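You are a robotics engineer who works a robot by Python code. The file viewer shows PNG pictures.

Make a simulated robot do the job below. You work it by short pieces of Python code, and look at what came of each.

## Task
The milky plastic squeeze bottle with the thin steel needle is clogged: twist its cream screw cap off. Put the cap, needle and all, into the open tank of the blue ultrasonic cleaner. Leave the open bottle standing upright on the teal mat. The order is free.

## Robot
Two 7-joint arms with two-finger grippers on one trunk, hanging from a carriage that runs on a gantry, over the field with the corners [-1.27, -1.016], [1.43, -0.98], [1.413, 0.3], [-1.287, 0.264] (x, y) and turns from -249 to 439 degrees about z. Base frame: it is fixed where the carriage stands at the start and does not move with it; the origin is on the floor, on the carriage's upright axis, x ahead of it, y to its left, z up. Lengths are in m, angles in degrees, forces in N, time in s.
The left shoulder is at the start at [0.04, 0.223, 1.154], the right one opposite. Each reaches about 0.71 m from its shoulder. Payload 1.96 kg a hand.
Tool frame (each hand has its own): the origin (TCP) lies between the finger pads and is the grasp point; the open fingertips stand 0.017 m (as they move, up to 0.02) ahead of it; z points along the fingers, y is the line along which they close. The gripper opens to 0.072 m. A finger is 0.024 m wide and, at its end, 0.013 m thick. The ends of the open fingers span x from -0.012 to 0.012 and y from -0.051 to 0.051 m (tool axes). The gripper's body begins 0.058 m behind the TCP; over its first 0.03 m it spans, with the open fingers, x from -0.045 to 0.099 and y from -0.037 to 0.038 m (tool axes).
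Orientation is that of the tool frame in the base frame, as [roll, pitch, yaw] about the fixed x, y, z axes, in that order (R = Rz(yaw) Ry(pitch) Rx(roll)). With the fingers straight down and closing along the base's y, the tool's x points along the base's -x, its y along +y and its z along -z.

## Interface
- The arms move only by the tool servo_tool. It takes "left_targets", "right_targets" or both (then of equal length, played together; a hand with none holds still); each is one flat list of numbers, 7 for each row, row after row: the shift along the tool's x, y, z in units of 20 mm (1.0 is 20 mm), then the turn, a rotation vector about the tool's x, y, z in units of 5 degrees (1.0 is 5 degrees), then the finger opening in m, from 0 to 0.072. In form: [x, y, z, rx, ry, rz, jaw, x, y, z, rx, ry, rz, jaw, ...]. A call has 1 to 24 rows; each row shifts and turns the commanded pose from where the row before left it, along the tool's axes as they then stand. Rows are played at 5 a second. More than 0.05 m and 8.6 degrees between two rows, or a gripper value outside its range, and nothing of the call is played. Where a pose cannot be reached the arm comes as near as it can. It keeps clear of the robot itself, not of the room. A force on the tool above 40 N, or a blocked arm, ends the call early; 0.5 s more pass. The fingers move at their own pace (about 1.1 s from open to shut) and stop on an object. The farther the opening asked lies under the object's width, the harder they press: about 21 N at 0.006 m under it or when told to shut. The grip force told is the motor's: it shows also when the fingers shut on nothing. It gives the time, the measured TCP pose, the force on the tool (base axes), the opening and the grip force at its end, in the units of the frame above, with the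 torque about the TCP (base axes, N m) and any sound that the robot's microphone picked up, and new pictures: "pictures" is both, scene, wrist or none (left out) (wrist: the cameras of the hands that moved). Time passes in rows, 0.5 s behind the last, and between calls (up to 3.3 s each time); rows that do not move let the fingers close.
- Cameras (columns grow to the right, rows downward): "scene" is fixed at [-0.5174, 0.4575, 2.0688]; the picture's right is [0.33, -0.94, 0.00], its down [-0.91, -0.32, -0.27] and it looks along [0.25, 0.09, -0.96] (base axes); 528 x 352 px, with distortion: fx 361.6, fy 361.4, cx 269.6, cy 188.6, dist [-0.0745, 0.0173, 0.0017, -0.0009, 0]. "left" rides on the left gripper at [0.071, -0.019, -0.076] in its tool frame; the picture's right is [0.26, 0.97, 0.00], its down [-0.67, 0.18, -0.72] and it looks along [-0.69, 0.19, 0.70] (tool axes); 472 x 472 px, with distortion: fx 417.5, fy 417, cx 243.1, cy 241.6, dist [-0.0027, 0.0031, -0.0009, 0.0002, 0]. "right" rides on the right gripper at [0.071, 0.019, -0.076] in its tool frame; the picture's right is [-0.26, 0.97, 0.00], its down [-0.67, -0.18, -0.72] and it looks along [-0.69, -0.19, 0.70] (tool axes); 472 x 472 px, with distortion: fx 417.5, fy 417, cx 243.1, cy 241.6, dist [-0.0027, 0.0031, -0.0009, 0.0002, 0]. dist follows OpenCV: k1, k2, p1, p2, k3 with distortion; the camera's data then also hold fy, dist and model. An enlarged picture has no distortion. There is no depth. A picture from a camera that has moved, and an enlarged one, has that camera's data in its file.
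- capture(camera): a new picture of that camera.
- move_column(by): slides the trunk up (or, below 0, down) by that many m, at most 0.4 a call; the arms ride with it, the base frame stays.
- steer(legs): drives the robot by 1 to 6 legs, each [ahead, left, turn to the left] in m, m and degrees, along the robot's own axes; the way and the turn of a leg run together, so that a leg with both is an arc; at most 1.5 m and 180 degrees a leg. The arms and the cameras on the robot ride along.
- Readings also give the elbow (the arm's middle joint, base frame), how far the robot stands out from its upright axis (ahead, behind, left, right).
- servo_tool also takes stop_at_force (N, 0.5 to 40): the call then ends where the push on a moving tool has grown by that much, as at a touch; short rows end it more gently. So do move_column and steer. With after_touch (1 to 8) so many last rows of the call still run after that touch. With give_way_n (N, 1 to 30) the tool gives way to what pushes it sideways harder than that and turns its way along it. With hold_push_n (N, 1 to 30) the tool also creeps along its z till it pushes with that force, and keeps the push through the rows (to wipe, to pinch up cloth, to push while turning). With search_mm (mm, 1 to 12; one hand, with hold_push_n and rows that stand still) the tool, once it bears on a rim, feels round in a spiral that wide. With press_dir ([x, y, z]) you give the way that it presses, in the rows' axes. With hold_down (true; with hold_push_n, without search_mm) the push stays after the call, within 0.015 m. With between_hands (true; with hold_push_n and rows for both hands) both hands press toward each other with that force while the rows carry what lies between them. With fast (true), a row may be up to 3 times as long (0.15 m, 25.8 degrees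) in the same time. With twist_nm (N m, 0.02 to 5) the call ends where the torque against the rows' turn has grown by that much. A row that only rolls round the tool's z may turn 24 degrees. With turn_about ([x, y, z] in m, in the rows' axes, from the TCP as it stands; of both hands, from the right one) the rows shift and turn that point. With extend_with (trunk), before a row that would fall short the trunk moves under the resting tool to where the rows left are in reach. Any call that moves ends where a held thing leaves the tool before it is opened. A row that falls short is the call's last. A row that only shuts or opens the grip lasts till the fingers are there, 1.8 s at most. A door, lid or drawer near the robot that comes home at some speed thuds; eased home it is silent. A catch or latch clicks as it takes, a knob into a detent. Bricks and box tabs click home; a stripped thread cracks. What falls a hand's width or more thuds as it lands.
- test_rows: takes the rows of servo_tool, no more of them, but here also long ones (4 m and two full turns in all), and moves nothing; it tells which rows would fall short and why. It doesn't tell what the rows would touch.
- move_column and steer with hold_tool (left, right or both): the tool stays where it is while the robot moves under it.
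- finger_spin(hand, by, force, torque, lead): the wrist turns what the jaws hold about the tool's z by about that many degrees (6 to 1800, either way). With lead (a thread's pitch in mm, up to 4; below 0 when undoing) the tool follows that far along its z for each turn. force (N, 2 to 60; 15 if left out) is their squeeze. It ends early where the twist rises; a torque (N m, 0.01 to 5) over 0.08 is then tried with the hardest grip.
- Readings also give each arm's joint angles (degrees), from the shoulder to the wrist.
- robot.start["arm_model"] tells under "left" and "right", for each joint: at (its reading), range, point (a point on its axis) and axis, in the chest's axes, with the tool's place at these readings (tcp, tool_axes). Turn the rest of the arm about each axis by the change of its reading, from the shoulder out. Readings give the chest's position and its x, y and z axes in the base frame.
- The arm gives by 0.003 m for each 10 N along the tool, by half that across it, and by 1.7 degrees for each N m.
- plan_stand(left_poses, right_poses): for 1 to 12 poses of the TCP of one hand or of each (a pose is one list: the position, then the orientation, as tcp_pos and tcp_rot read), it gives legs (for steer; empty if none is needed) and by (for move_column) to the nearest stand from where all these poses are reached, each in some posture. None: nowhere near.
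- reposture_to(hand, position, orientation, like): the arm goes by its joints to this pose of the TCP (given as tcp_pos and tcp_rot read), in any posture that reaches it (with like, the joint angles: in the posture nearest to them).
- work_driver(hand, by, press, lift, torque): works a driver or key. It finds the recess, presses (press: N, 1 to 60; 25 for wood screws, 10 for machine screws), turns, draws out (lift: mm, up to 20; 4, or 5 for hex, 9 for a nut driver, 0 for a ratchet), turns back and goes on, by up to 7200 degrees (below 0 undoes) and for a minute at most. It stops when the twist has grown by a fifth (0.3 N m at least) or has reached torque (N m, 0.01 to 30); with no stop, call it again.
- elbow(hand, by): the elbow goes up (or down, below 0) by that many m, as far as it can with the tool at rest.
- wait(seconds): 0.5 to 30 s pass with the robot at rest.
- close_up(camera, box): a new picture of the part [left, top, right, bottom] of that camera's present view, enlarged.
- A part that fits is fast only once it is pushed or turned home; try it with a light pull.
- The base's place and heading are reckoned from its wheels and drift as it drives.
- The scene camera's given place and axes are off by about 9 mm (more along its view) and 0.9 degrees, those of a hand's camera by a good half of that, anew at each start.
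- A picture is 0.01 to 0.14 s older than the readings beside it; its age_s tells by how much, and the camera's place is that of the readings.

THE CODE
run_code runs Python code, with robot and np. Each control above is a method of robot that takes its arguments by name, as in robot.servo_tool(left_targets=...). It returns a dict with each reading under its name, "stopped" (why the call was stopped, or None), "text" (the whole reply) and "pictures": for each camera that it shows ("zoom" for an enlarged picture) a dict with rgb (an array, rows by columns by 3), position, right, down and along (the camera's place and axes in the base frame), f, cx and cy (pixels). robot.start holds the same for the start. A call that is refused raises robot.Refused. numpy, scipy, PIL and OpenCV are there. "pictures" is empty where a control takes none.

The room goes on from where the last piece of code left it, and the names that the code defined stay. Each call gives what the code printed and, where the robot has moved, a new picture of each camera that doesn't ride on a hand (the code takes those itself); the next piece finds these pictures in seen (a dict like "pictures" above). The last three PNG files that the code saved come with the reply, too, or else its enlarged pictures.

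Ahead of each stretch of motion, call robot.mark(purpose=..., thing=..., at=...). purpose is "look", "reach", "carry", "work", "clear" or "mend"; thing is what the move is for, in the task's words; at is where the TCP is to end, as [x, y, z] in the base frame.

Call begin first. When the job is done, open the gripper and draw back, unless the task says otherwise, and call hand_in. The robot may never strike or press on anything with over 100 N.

Request:
begin()

```text
The code runs in /workdir/runs/start0.
clock: 0.0
left_tcp_pos: [0.3402, 0.3889, 0.988]
left_tcp_rot: [179.9, -0.1, -180.0]
left_contact_force: [-0.2, -0.7, -0.2]
left_wrist_torque: [0.01, 0.01, 0.01]
left_grip_width: 0.0719
left_grip_force: 0.0
left_joint angles: [144.0, 1.8, -39.9, 111.9, -26.0, -35.1, -19.2]
left_elbow: [0.2109, 0.2483, 1.3531]
right_tcp_pos: [0.367, 0.0341, 0.9712]
right_tcp_rot: [180.0, 0.0, -180.0]
right_contact_force: [-0.2, -0.5, -0.3]
right_wrist_torque: [-0.05, 0.03, -0.04]
right_grip_width: 0.0719
right_grip_force: 0.1
right_joint angles: [123.5, -11.4, 58.4, 84.4, 54.0, -36.2, 8.2]
right_elbow: [0.2569, -0.1485, 1.2774]
trunk travel left (down, up): [-0.477, 0.363]
robot x, y, heading: [0.0012, 0.0012, -0.1]
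stands out: [0.412, 0.094, 0.44, 0.283]
chest position: [0.0, -0.0001, 1.1538]
chest axes: [[1.0, 0.0, 0.0], [0.0, 1.0, 0.0], [0.0, 0.0, 1.0]]
at 0 s; pictures: scene
```

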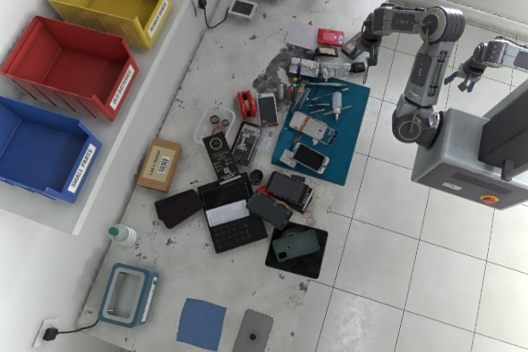

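```python
import numpy as np, cv2
from PIL import Image
s=robot.start
print({k:v for k,v in s.items() if k not in('pictures','text')})
print({k:v for k,v in s['pictures']['scene'].items() if k!='rgb'})
def sv(p,n,sc=1):
    im=Image.fromarray(p['rgb'])
    if sc!=1: im=im.resize((int(im.width*sc),int(im.height*sc)),Image.LANCZOS)
    im.save(n)
sv(s['pictures']['scene'],'s.png',2.5)
z1=robot.close_up(camera='scene',box=[270,60,390,190]); print(z1['text']); sv(z1['pictures']['zoom'],'z1.png')
z2=robot.close_up(camera='scene',box=[70,215,190,345]); sv(z2['pictures']['zoom'],'z2.png')
print({k:v for k,v in z1['pictures']['zoom'].items() if k!='rgb'})
```

```text
{'stopped': None, 'clock': 0.0, 'left_tcp_pos': [0.3402, 0.3889, 0.988], 'left_tcp_rot': [179.9, -0.1, -180.0], 'left_contact_force': [-0.2, -0.7, -0.2], 'left_wrist_torque': [0.01, 0.01, 0.01], 'left_grip_width': 0.0719, 'left_grip_force': 0.0, 'left_joint angles': [144.0, 1.8, -39.9, 111.9, -26.0, -35.1, -19.2], 'left_elbow': [0.2109, 0.2483, 1.3531], 'right_tcp_pos': [0.367, 0.0341, 0.9712], 'right_tcp_rot': [180.0, 0.0, -180.0], 'right_contact_force': [-0.2, -0.5, -0.3], 'right_wrist_torque': [-0.05, 0.03, -0.04], 'right_grip_width': 0.0719, 'right_grip_force': 0.1, 'right_joint angles': [123.5, -11.4, 58.4, 84.4, 54.0, -36.2, 8.2], 'right_elbow': [0.2569, -0.1485, 1.2774], 'trunk travel left (down, up)': [-0.477, 0.363], 'robot x, y, heading': [0.0012, 0.0012, -0.1], 'stands out': [0.412, 0.094, 0.44, 0.283], 'chest position': [0.0, -0.0001, 1.1538], 'chest axes': [[1.0, 0.0, 0.0], [0.0, 1.0, 0.0], [0.0, 0.0, 1.0]], 'arm_model': {'left': {'at': [143.98, 1.76, -39.9, 111.95, -25.95, -35.11, -19.15], 'range': [[-66.0, 170.0], [-23.0, 147.0], [-147.0, 147.0], [2.0, 144.0], [-84.0, 84.0], [-115.0, 115.0], [-172.0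, 172.0]], 'point': [[0.04, 0.1579, 0.0], [0.04, 0.2227, 0.0], [0.086, 0.2251, 0.0632], [0.2101, 0.2485, 0.1977], [0.3019, 0.3749, 0.0637], [0.3396, 0.388, 0.0069], [0.3396, 0.388, -0.0481]], 'axis': [[0.0, -1.0, 0.0], [-0.8088, 0.0, 0.588], [-0.5878, -0.0307, -0.8084], [-0.5327, 0.7668, 0.3582], [0.7727, 0.2682, 0.5753], [0.328, -0.9447, -0.0002], [-0.0001, -0.0003, 1.0]], 'slides': [False, False, False, False, False, False, False], 'tcp': [0.3396, 0.3881, -0.1661], 'tool_axes': [[-1.0, 0.0001, -0.0001], [0.0001, 1.0, 0.0003], [0.0001, 0.0003, -1.0]]}, 'right': {'at': [123.47, -11.39, 58.36, 84.38, 53.98, -36.17, 8.17], 'range': [[-66.0, 170.0], [-23.0, 147.0], [-147.0, 147.0], [2.0, 144.0], [-84.0, 84.0], [-115.0, 115.0], [-172.0, 172.0]], 'point': [[0.04, -0.1579, 0.0], [0.04, -0.2227, 0.0], [0.1039, -0.2072, 0.0423], [0.2572, -0.1481, 0.1262], [0.326, 0.0285, 0.0457], [0.3666, 0.0343, -0.0103], [0.3665, 0.0343, -0.0653]], 'axis': [[0.0, -1.0, 0.0], [0.5516, 0.0, -0.8341], [0.8177, 0.1975, 0.5407], [-0.556, 0.5143, 0.653], [-0.7992, -0.1148, -0.59], [0.1422, -0.9898, 0.0], [-0.0001, 0.0, -1.0]], 'slides': [False, False, False, False, False, False, False], 'tcp': [0.3665, 0.0343, -0.1833], 'tool_axes': [[-1.0, -0.0001, 0.0001], [-0.0001, 1.0, 0.0], [-0.0001, 0.0, -1.0]]}}}
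{'position': array([-0.5174,  0.4575,  2.0688]), 'right': array([ 0.3347, -0.9423,  0.    ]), 'down': array([-0.9082, -0.3225, -0.2666]), 'along': array([ 0.2512,  0.0892, -0.9638]), 'f': 361.6, 'cx': 269.6, 'cy': 188.6, 'fy': 361.4, 'dist': array([-0.0745,  0.0173,  0.0017, -0.0009,  0.    ]), 'model': 'radial', 'age_s': 0.111}
2.67 times; it has an f, cx and cy of its own
{'position': array([-0.5174,  0.4575,  2.0688]), 'right': array([ 0.3347, -0.9423,  0.    ]), 'down': array([-0.9082, -0.3225, -0.2666]), 'along': array([ 0.2512,  0.0892, -0.9638]), 'f': 964.6, 'cx': 99.5, 'cy': 350.3, 'age_s': 0.111}
at 0 s; pictures: s.png, z1.png, z2.png
```

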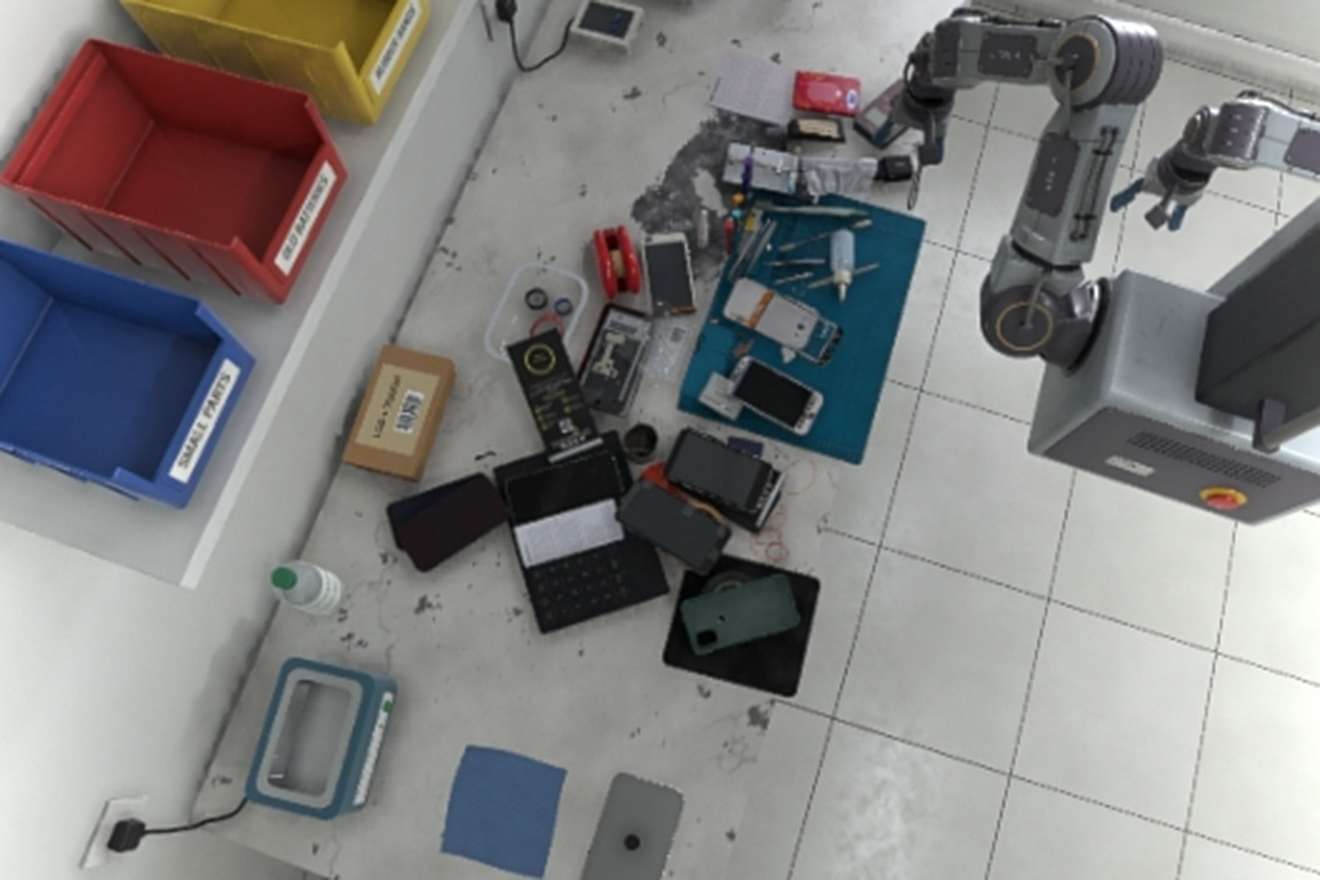

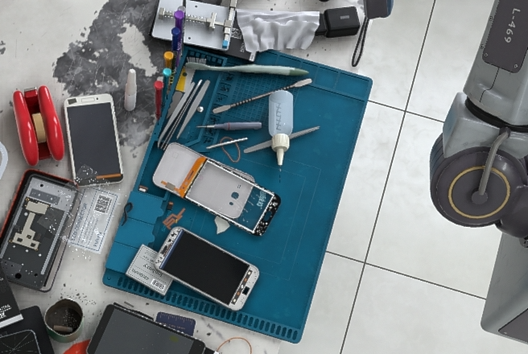

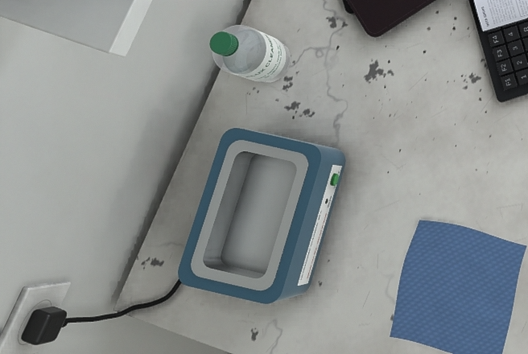

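```python
z1=robot.close_up(camera='scene',box=[305,78,371,134]); print(z1['text']); Z1=z1['pictures']['zoom']; sv(Z1,'z1.png',2.5)
print({k:v for k,v in Z1.items() if k!='rgb'}, Z1['rgb'].shape)
l=robot.capture(camera='left'); L0=l['pictures']['left']; sv(L0,'l.png',2)
r=robot.capture(camera='right'); R0=r['pictures']['right']; sv(R0,'r.png',2)
print({k:v for k,v in L0.items() if k!='rgb'})
```

```text
6.15 times; it has an f, cx and cy of its own
{'position': array([-0.5174,  0.4575,  2.0688]), 'right': array([ 0.3347, -0.9423,  0.    ]), 'down': array([-0.9082, -0.3225, -0.2666]), 'along': array([ 0.2512,  0.0892, -0.9638]), 'f': 2222.7, 'cx': -161.6, 'cy': 690.7, 'age_s': 0.111} (354, 528, 3)
{'position': array([0.269 , 0.3687, 1.062 ]), 'right': array([-0.2603,  0.9655,  0.0016]), 'down': array([0.6749, 0.1808, 0.7154]), 'along': array([ 0.6905,  0.1873, -0.6987]), 'f': 417.5, 'cx': 243.1, 'cy': 241.6, 'fy': 417.0, 'dist': array([-0.0027,  0.0031, -0.0009,  0.0002,  0.    ]), 'model': 'radial', 'age_s': 0.022}
at 0 s; pictures: z1.png, l.png, r.png
```

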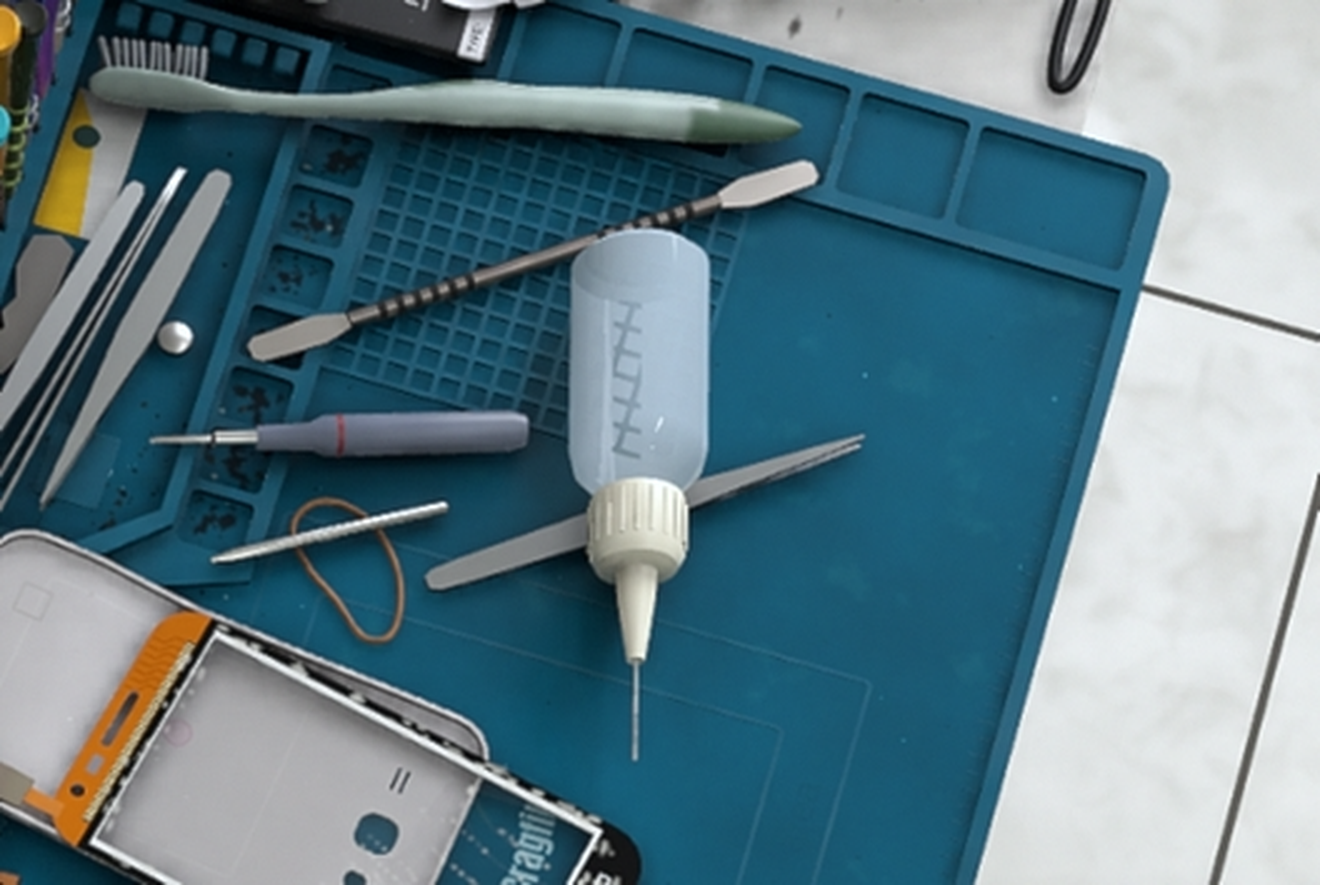

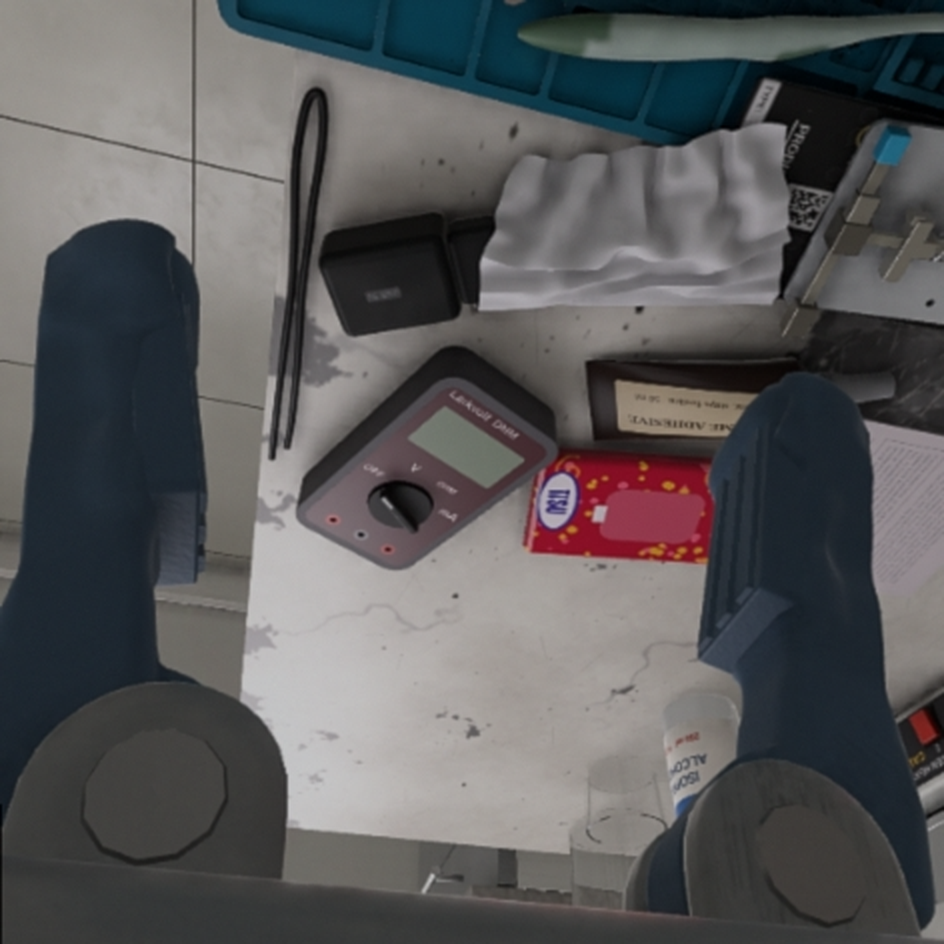

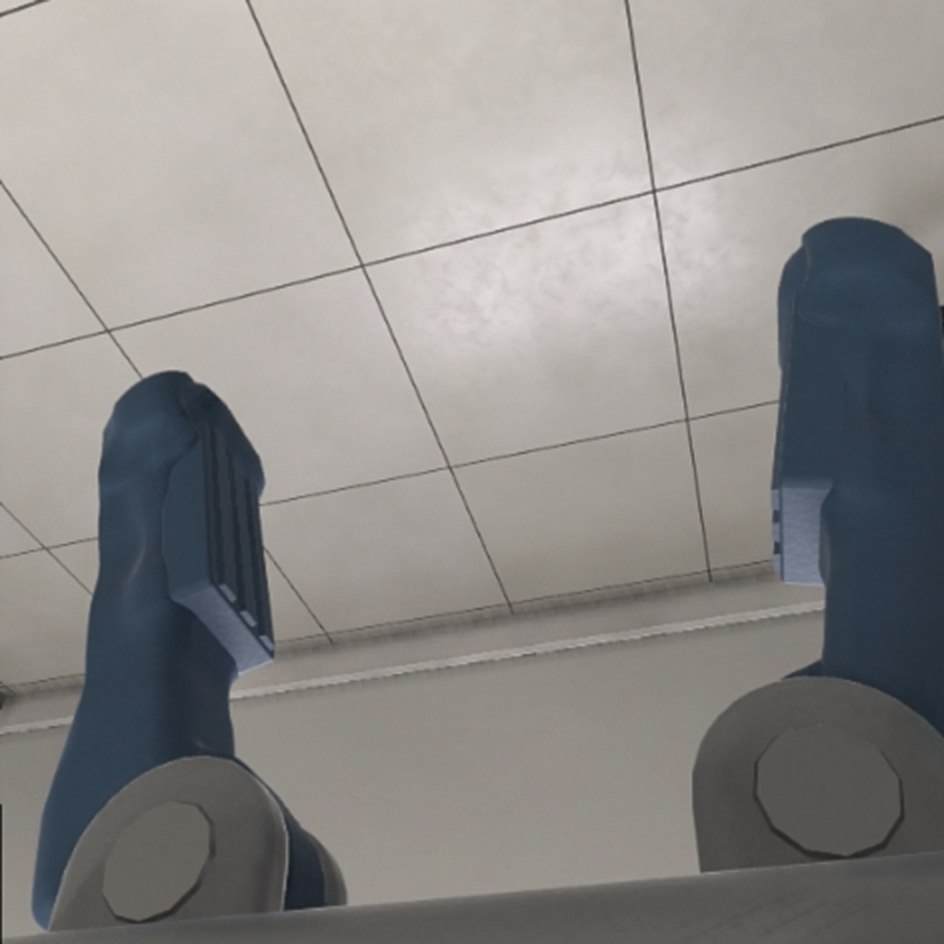

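```python
def ray(p,u,v):
    if 'dist' in p and p.get('dist') is not None:
        K=np.array([[p['f'],0,p['cx']],[0,p.get('fy',p['f']),p['cy']],[0,0,1.]])
        x,y=cv2.undistortPoints(np.array([[[u,v]]],float),K,np.array(p['dist'],float))[0,0]
    else:
        x=(u-p['cx'])/p['f']; y=(v-p['cy'])/p.get('fy',p['f'])
    d=np.array(p['right'])*x+np.array(p['down'])*y+np.array(p['along'])
    return np.array(p['position'],float),d/np.linalg.norm(d)
def U(u,v,sc): return ((u+.5)/sc-.5,(v+.5)/sc-.5)
def onz(p,u,v,z):
    o,d=ray(p,u,v); return o+d*(z-o[2])/d[2]
def tri(*rays):
    A=np.zeros((3,3));b=np.zeros(3)
    for o,d in rays:
        M=np.eye(3)-np.outer(d,d);A+=M;b+=M@o
    x=np.linalg.solve(A,b)
    return x,[np.linalg.norm(np.cross(x-o,d)) for o,d in rays]
def proj(p,X):
    X=np.atleast_2d(X)-np.array(p['position'])
    c=np.stack([X@p['right'],X@p['down'],X@p['along']],1)
    K=np.array([[p['f'],0,p['cx']],[0,p.get('fy',p['f']),p['cy']],[0,0,1.]])
    d=np.array(p['dist'],float) if p.get('dist') is not None else np.zeros(5)
    return cv2.projectPoints(c,np.zeros(3),np.zeros(3),K,d)[0][:,0]
np.set_printoptions(precision=4,suppress=True)
S0=s['pictures']['scene']
for a,b in [((802,127),(519,34)),((1068,92),(316,89)),((1147,172),(236,20))]:
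    print(tri(ray(Z1,*U(*a,2.5)),ray(L0,*U(*b,2))))
z=robot.close_up(camera='scene',box=[290,20,390,90]); Z3=z['pictures']['zoom']; sv(Z3,'z3.png',2.5)
z=robot.close_up(camera='scene',box=[85,255,175,335]); Z2=z['pictures']['zoom']; sv(Z2,'z2.png',2.5)
z=robot.close_up(camera='scene',box=[265,75,385,190]); Z4=z['pictures']['zoom']; sv(Z4,'z4.png',2.5)
```

```text
(array([0.3744, 0.4167, 0.712 ]), [np.float64(0.007399841535214139), np.float64(0.007399841535214074)])
(array([0.4059, 0.3479, 0.7246]), [np.float64(0.010310804490736004), np.float64(0.010310804490736165)])
(array([0.3773, 0.3223, 0.7482]), [np.float64(0.011952620644234663), np.float64(0.011952620644234647)])
at 0 s; pictures: z3.png, z2.png, z4.png
```

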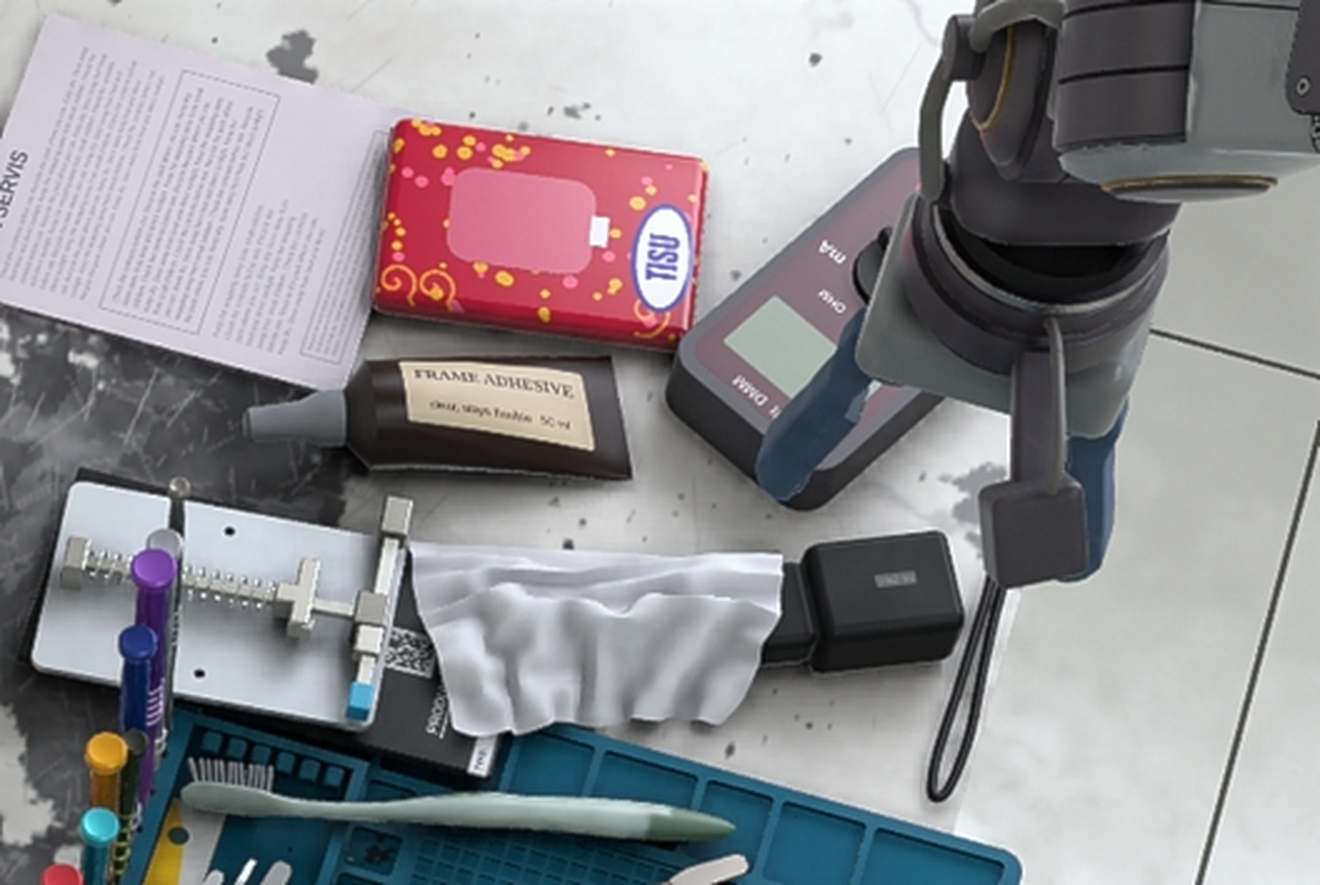

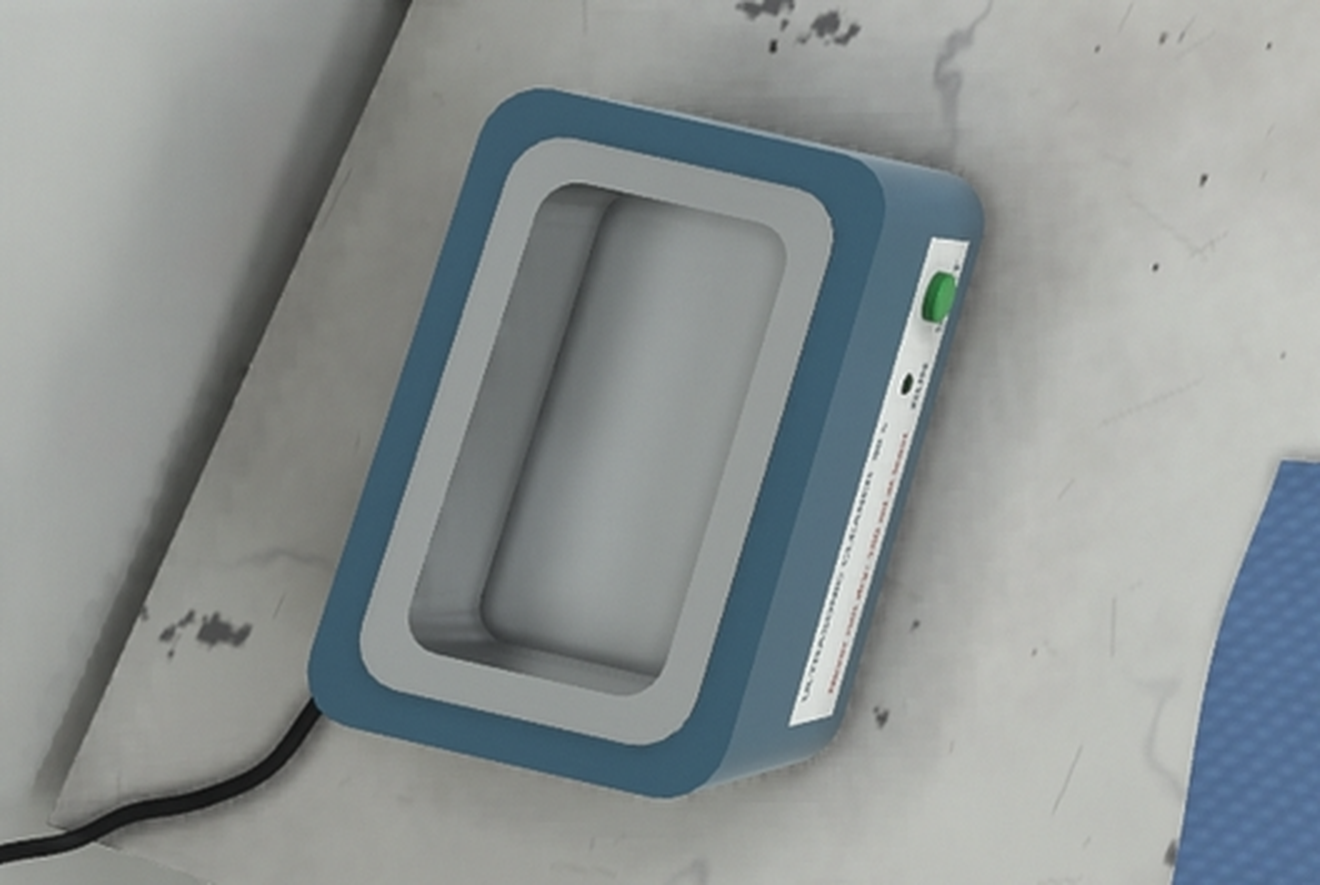

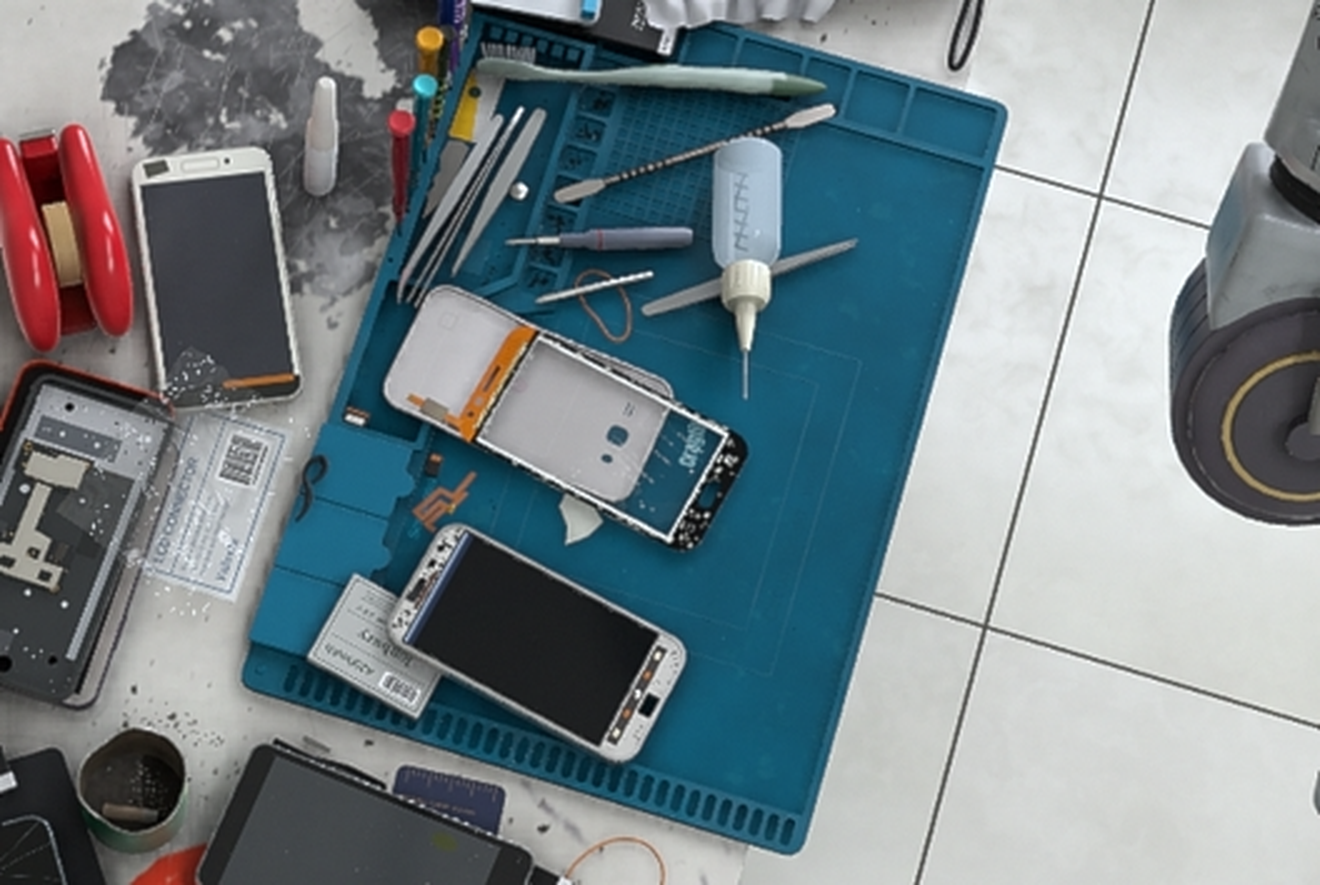

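```python
for zb in (0.70,0.73,0.76):
    print('bench',zb)
    c=[onz(Z4,*U(u,v,2.5),zb) for u,v in [(1010,103),(800,858),(240,685),(478,-35)]]
    print(' mat',np.array(c)[:,:2].round(3).tolist(),np.linalg.norm(c[0]-c[1]),np.linalg.norm(c[1]-c[2]))
    P=[onz(Z1,*U(u,v,2.5),zb+.02) for u,v in [(640,262),(639,450),(638,503),(637,545),(637,563),(636,660),(635,761)]]
    print(' bottle',P[0],P[-1],[round(np.linalg.norm(p-P[0]),4) for p in P])
    print(' dia',np.linalg.norm(onz(Z1,*U(570,360,2.5),zb+.02)-onz(Z1,*U(709,360,2.5),zb+.02)),np.linalg.norm(onz(Z1,*U(587,525,2.5),zb+.02)-onz(Z1,*U(690,525,2.5),zb+.02)))
    T=[onz(Z2,*U(u,v,2.5),zb+.10) for u,v in [(548,174),(797,228),(655,705),(398,643)]]
    print(' tank',np.array(T).round(3).tolist(),np.linalg.norm(T[0]-T[1]),np.linalg.norm(T[2]-T[1]))
z=robot.close_up(camera='scene',box=[425,35,505,105]); Z5=z['pictures']['zoom']; sv(Z5,'z5.png',2.5)
z=robot.close_up(camera='scene',box=[335,15,405,80]); Z6=z['pictures']['zoom']; sv(Z6,'z6.png',2.5)
from scipy.spatial.transform import Rotation as Ro
def pose(r,h): return np.array(r[h+'_tcp_pos']),Ro.from_euler('xyz',r[h+'_tcp_rot'],degrees=True).as_matrix()
for h,Z in (('left',Z6),('right',Z5)):
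    p,R=pose(s,h)
    print(h,(proj(Z,np.array([p+R@np.array(q) for q in [(0,.0435,.017),(0,-.0435,.017),(0.071,-0.019 if h=='left' else .019,-0.076),(0,0,-.058)]]))+.5)*2.5-.5)
```

```text
bench 0.7
 mat [[0.411, 0.323], [-0.053, 0.31], [-0.061, 0.616], [0.395, 0.633]] 0.4645210521747396 0.30643129617250614
 bottle [0.3182 0.4535 0.72  ] [0.1761 0.4123 0.72  ] [np.float64(0.0), np.float64(0.0567), np.float64(0.0725), np.float64(0.0849), np.float64(0.0902), np.float64(0.1187), np.float64(0.148)]
 dia 0.037563228374397885 0.02759144173310415
 tank [[-0.64, 0.97, 0.8], [-0.629, 0.887, 0.8], [-0.775, 0.867, 0.8], [-0.786, 0.951, 0.8]] 0.08380628348105845 0.14776197835939694
bench 0.73
 mat [[0.391, 0.326], [-0.063, 0.313], [-0.071, 0.613], [0.375, 0.63]] 0.45434014074484325 0.2997152391260603
 bottle [0.2997 0.4536 0.75  ] [0.1607 0.4133 0.75  ] [np.float64(0.0), np.float64(0.0554), np.float64(0.0708), np.float64(0.083), np.float64(0.0882), np.float64(0.116), np.float64(0.1447)]
 dia 0.03672774731624842 0.02697775308245679
 tank [[-0.637, 0.957, 0.83], [-0.626, 0.876, 0.83], [-0.769, 0.857, 0.83], [-0.779, 0.939, 0.83]] 0.08182473516419864 0.14426823675253847
bench 0.76
 mat [[0.37, 0.329], [-0.074, 0.316], [-0.081, 0.609], [0.355, 0.626]] 0.44415922931494684 0.29299918207961445
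 bottle [0.2811 0.4537 0.78  ] [0.1452 0.4143 0.78  ] [np.float64(0.0), np.float64(0.0542), np.float64(0.0692), np.float64(0.0811), np.float64(0.0862), np.float64(0.1134), np.float64(0.1414)]
 dia 0.03589226625809908 0.026364064431809494
 tank [[-0.634, 0.945, 0.86], [-0.624, 0.866, 0.86], [-0.763, 0.848, 0.86], [-0.773, 0.927, 0.86]] 0.07984318684733883 0.14077449514568022
left [[475.2541 551.8388]
 [782.335  644.2642]
 [726.8466 620.7027]
 [706.6247 417.7201]]
right [[482.9515 600.6605]
 [772.1506 687.0838]
 [688.3628 652.9175]
 [769.0634 497.1454]]
at 0 s; pictures: z5.png, z6.png
```

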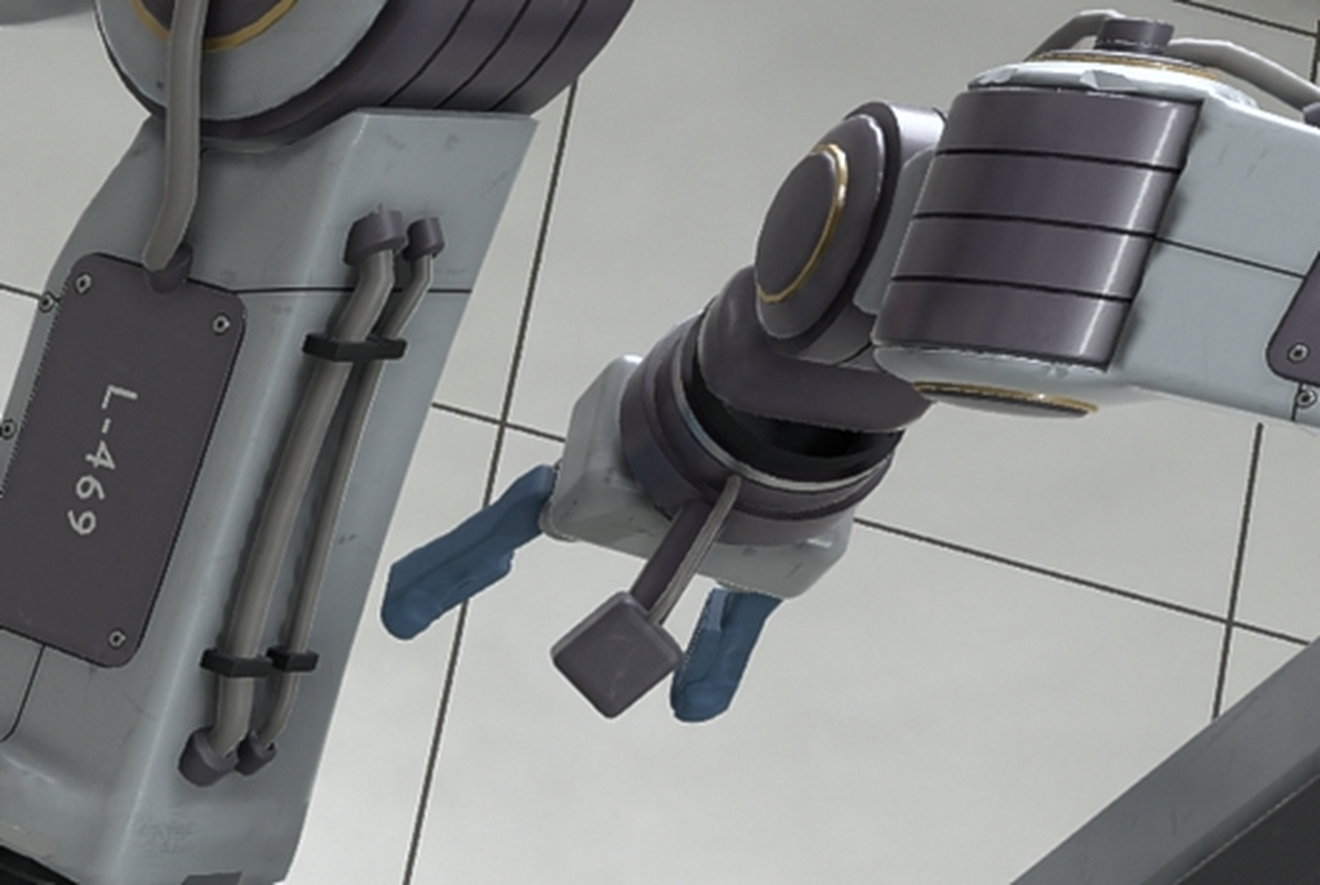

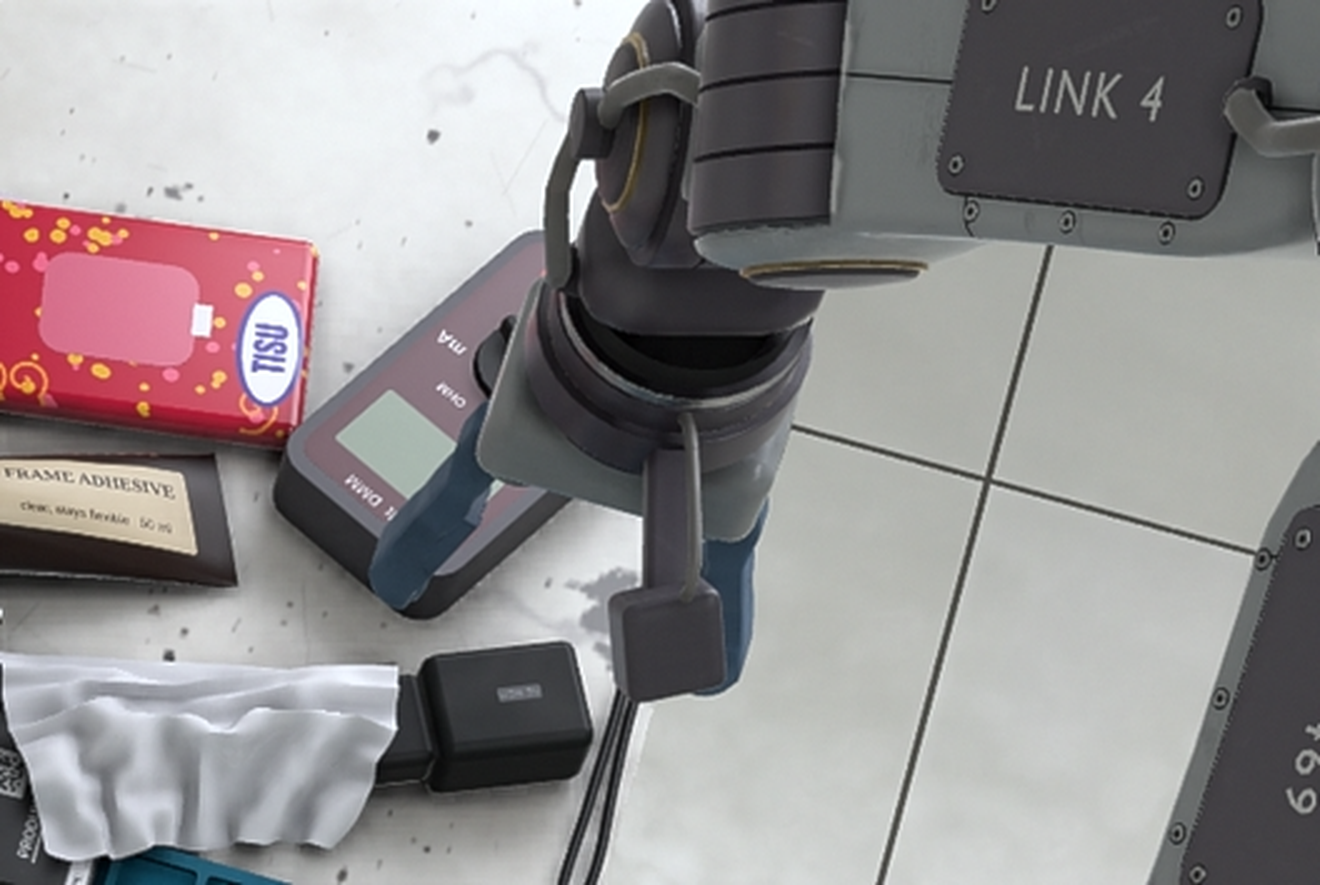

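```python
from scipy.optimize import least_squares
def corr(p,c):
    q=dict(p); R=Ro.from_rotvec(c[:3]).as_matrix()
    for k in('right','down','along'): q[k]=R@np.array(p[k])
    q['position']=np.array(p['position'])+c[3:6]; return q
def corrh(p,c):  # correction given in camera axes
    M=np.stack([p['right'],p['down'],p['along']],1)
    return corr(p,np.r_[M@c[:3],M@c[3:6]])
pairs=[((Z1,802,127),(519,34),0),((Z3,937,800),(316,88),0),((Z3,730,749),(514,131),1),((Z3,599,232),(599,514),0),((Z3,814,59),(455,596),1),((Z3,632,478),(586,361),0),((Z3,360,697),(893,143),0),((Z3,229,531),(930,302),0),((Z3,895,579),(383,294),0),((Z3,724,341),(524,460),0),((Z3,776,295),(492,490),0),((Z3,573,111),(600,567),1)]
tips=[]
for h,Z,uv in (('left',Z6,[(400,580),(710,668)]),('right',Z5,[(405,612),(697,697)])):
    p,R=pose(s,h)
    for q,w in zip([(0,.0435,.017),(0,-.0435,.017)],uv): tips.append((Z,p+R@np.array(q),U(*w,2.5)))
def res(x):
    cs,cl,zb=x[:6],x[6:12],x[12]; P=x[13:].reshape(-1,3); r=[]
    for (a,b,onb),X in zip(pairs,P):
        r+=list((proj(corr(a[0],cs),X)[0]-U(a[1],a[2],2.5))/1.0)
        r+=list((proj(corrh(L0,cl),X)[0]-U(*b,2))/1.0)
        if onb: r.append((X[2]-zb)/.0005)
    for Z,X,uv in tips: r+=list((proj(corr(Z,cs),X)[0]-uv)/2.5)
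    r+=list(cs[:3]/np.radians(.6))+list(cs[3:]/.007)+list(cl[:3]/np.radians(.35))+list(cl[3:]/.003)
    return np.array(r)
x0=np.r_[np.zeros(12),.73,np.array([onz(L0,*U(*b,2),.74) for a,b,_ in pairs]).ravel()]
o=least_squares(res,x0); CS=o.x[:6]
cov=np.linalg.inv(o.jac.T@o.jac)
print(o.cost,np.degrees(CS[:3]),CS[3:],np.degrees(o.x[6:9]),o.x[9:13],np.sqrt(cov[12,12]));print(o.x[13:].reshape(-1,3))
zb=o.x[12]
c=[onz(corr(Z4,CS),*U(u,v,2.5),zb) for u,v in [(1010,103),(800,858),(240,685),(478,-35)]]
print(' mat',np.array(c)[:,:2].round(3).tolist(),np.linalg.norm(c[0]-c[1]),np.linalg.norm(c[1]-c[2]))
P=[onz(corr(Z1,CS),*U(u,v,2.5),zb+.02) for u,v in [(640,262),(639,450),(638,503),(637,545),(637,563),(636,660),(635,761)]]
print(' bottle',P[0],P[-1],[round(np.linalg.norm(p-P[0]),4) for p in P])
T=[onz(corr(Z2,CS),*U(u,v,2.5),zb+.10) for u,v in [(548,174),(797,228),(655,705),(398,643)]];print(np.array(T))
z=robot.close_up(camera='scene',box=[318,86,358,128]); Z7=z['pictures']['zoom']; sv(Z7,'z7.png',3)
```

```text
4.590114914533464 [-0.2968 -0.4063 -0.704 ] [ 0.0013 -0.0007  0.0008] [-0.1272  0.2242  0.0115] [0.0009 0.0036 0.0008 0.7516] 0.0045068512168738055
[[0.3604 0.4067 0.7615]
 [0.3988 0.3431 0.754 ]
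 [0.3961 0.4162 0.7516]
 [0.5754 0.517  0.7641]
 [0.6833 0.4637 0.7516]
 [0.4879 0.4782 0.7547]
 [0.356  0.5415 0.777 ]
 [0.415  0.6055 0.7628]
 [0.4641 0.3807 0.7739]
 [0.5363 0.4625 0.776 ]
 [0.5526 0.4505 0.7849]
 [0.6327 0.5408 0.7516]]
 mat [[0.39, 0.309], [-0.06, 0.302], [-0.065, 0.598], [0.378, 0.609]] 0.4507842918959402 0.29579675919553483
 bottle [0.3008 0.4362 0.7716] [0.1625 0.3981 0.7716] [np.float64(0.0), np.float64(0.0549), np.float64(0.0702), np.float64(0.0823), np.float64(0.0875), np.float64(0.115), np.float64(0.1435)]
[[-0.6192  0.9421  0.8516]
 [-0.6092  0.8627  0.8516]
 [-0.7495  0.8453  0.8516]
 [-0.7583  0.9254  0.8516]]
at 0 s; pictures: z7.png
```

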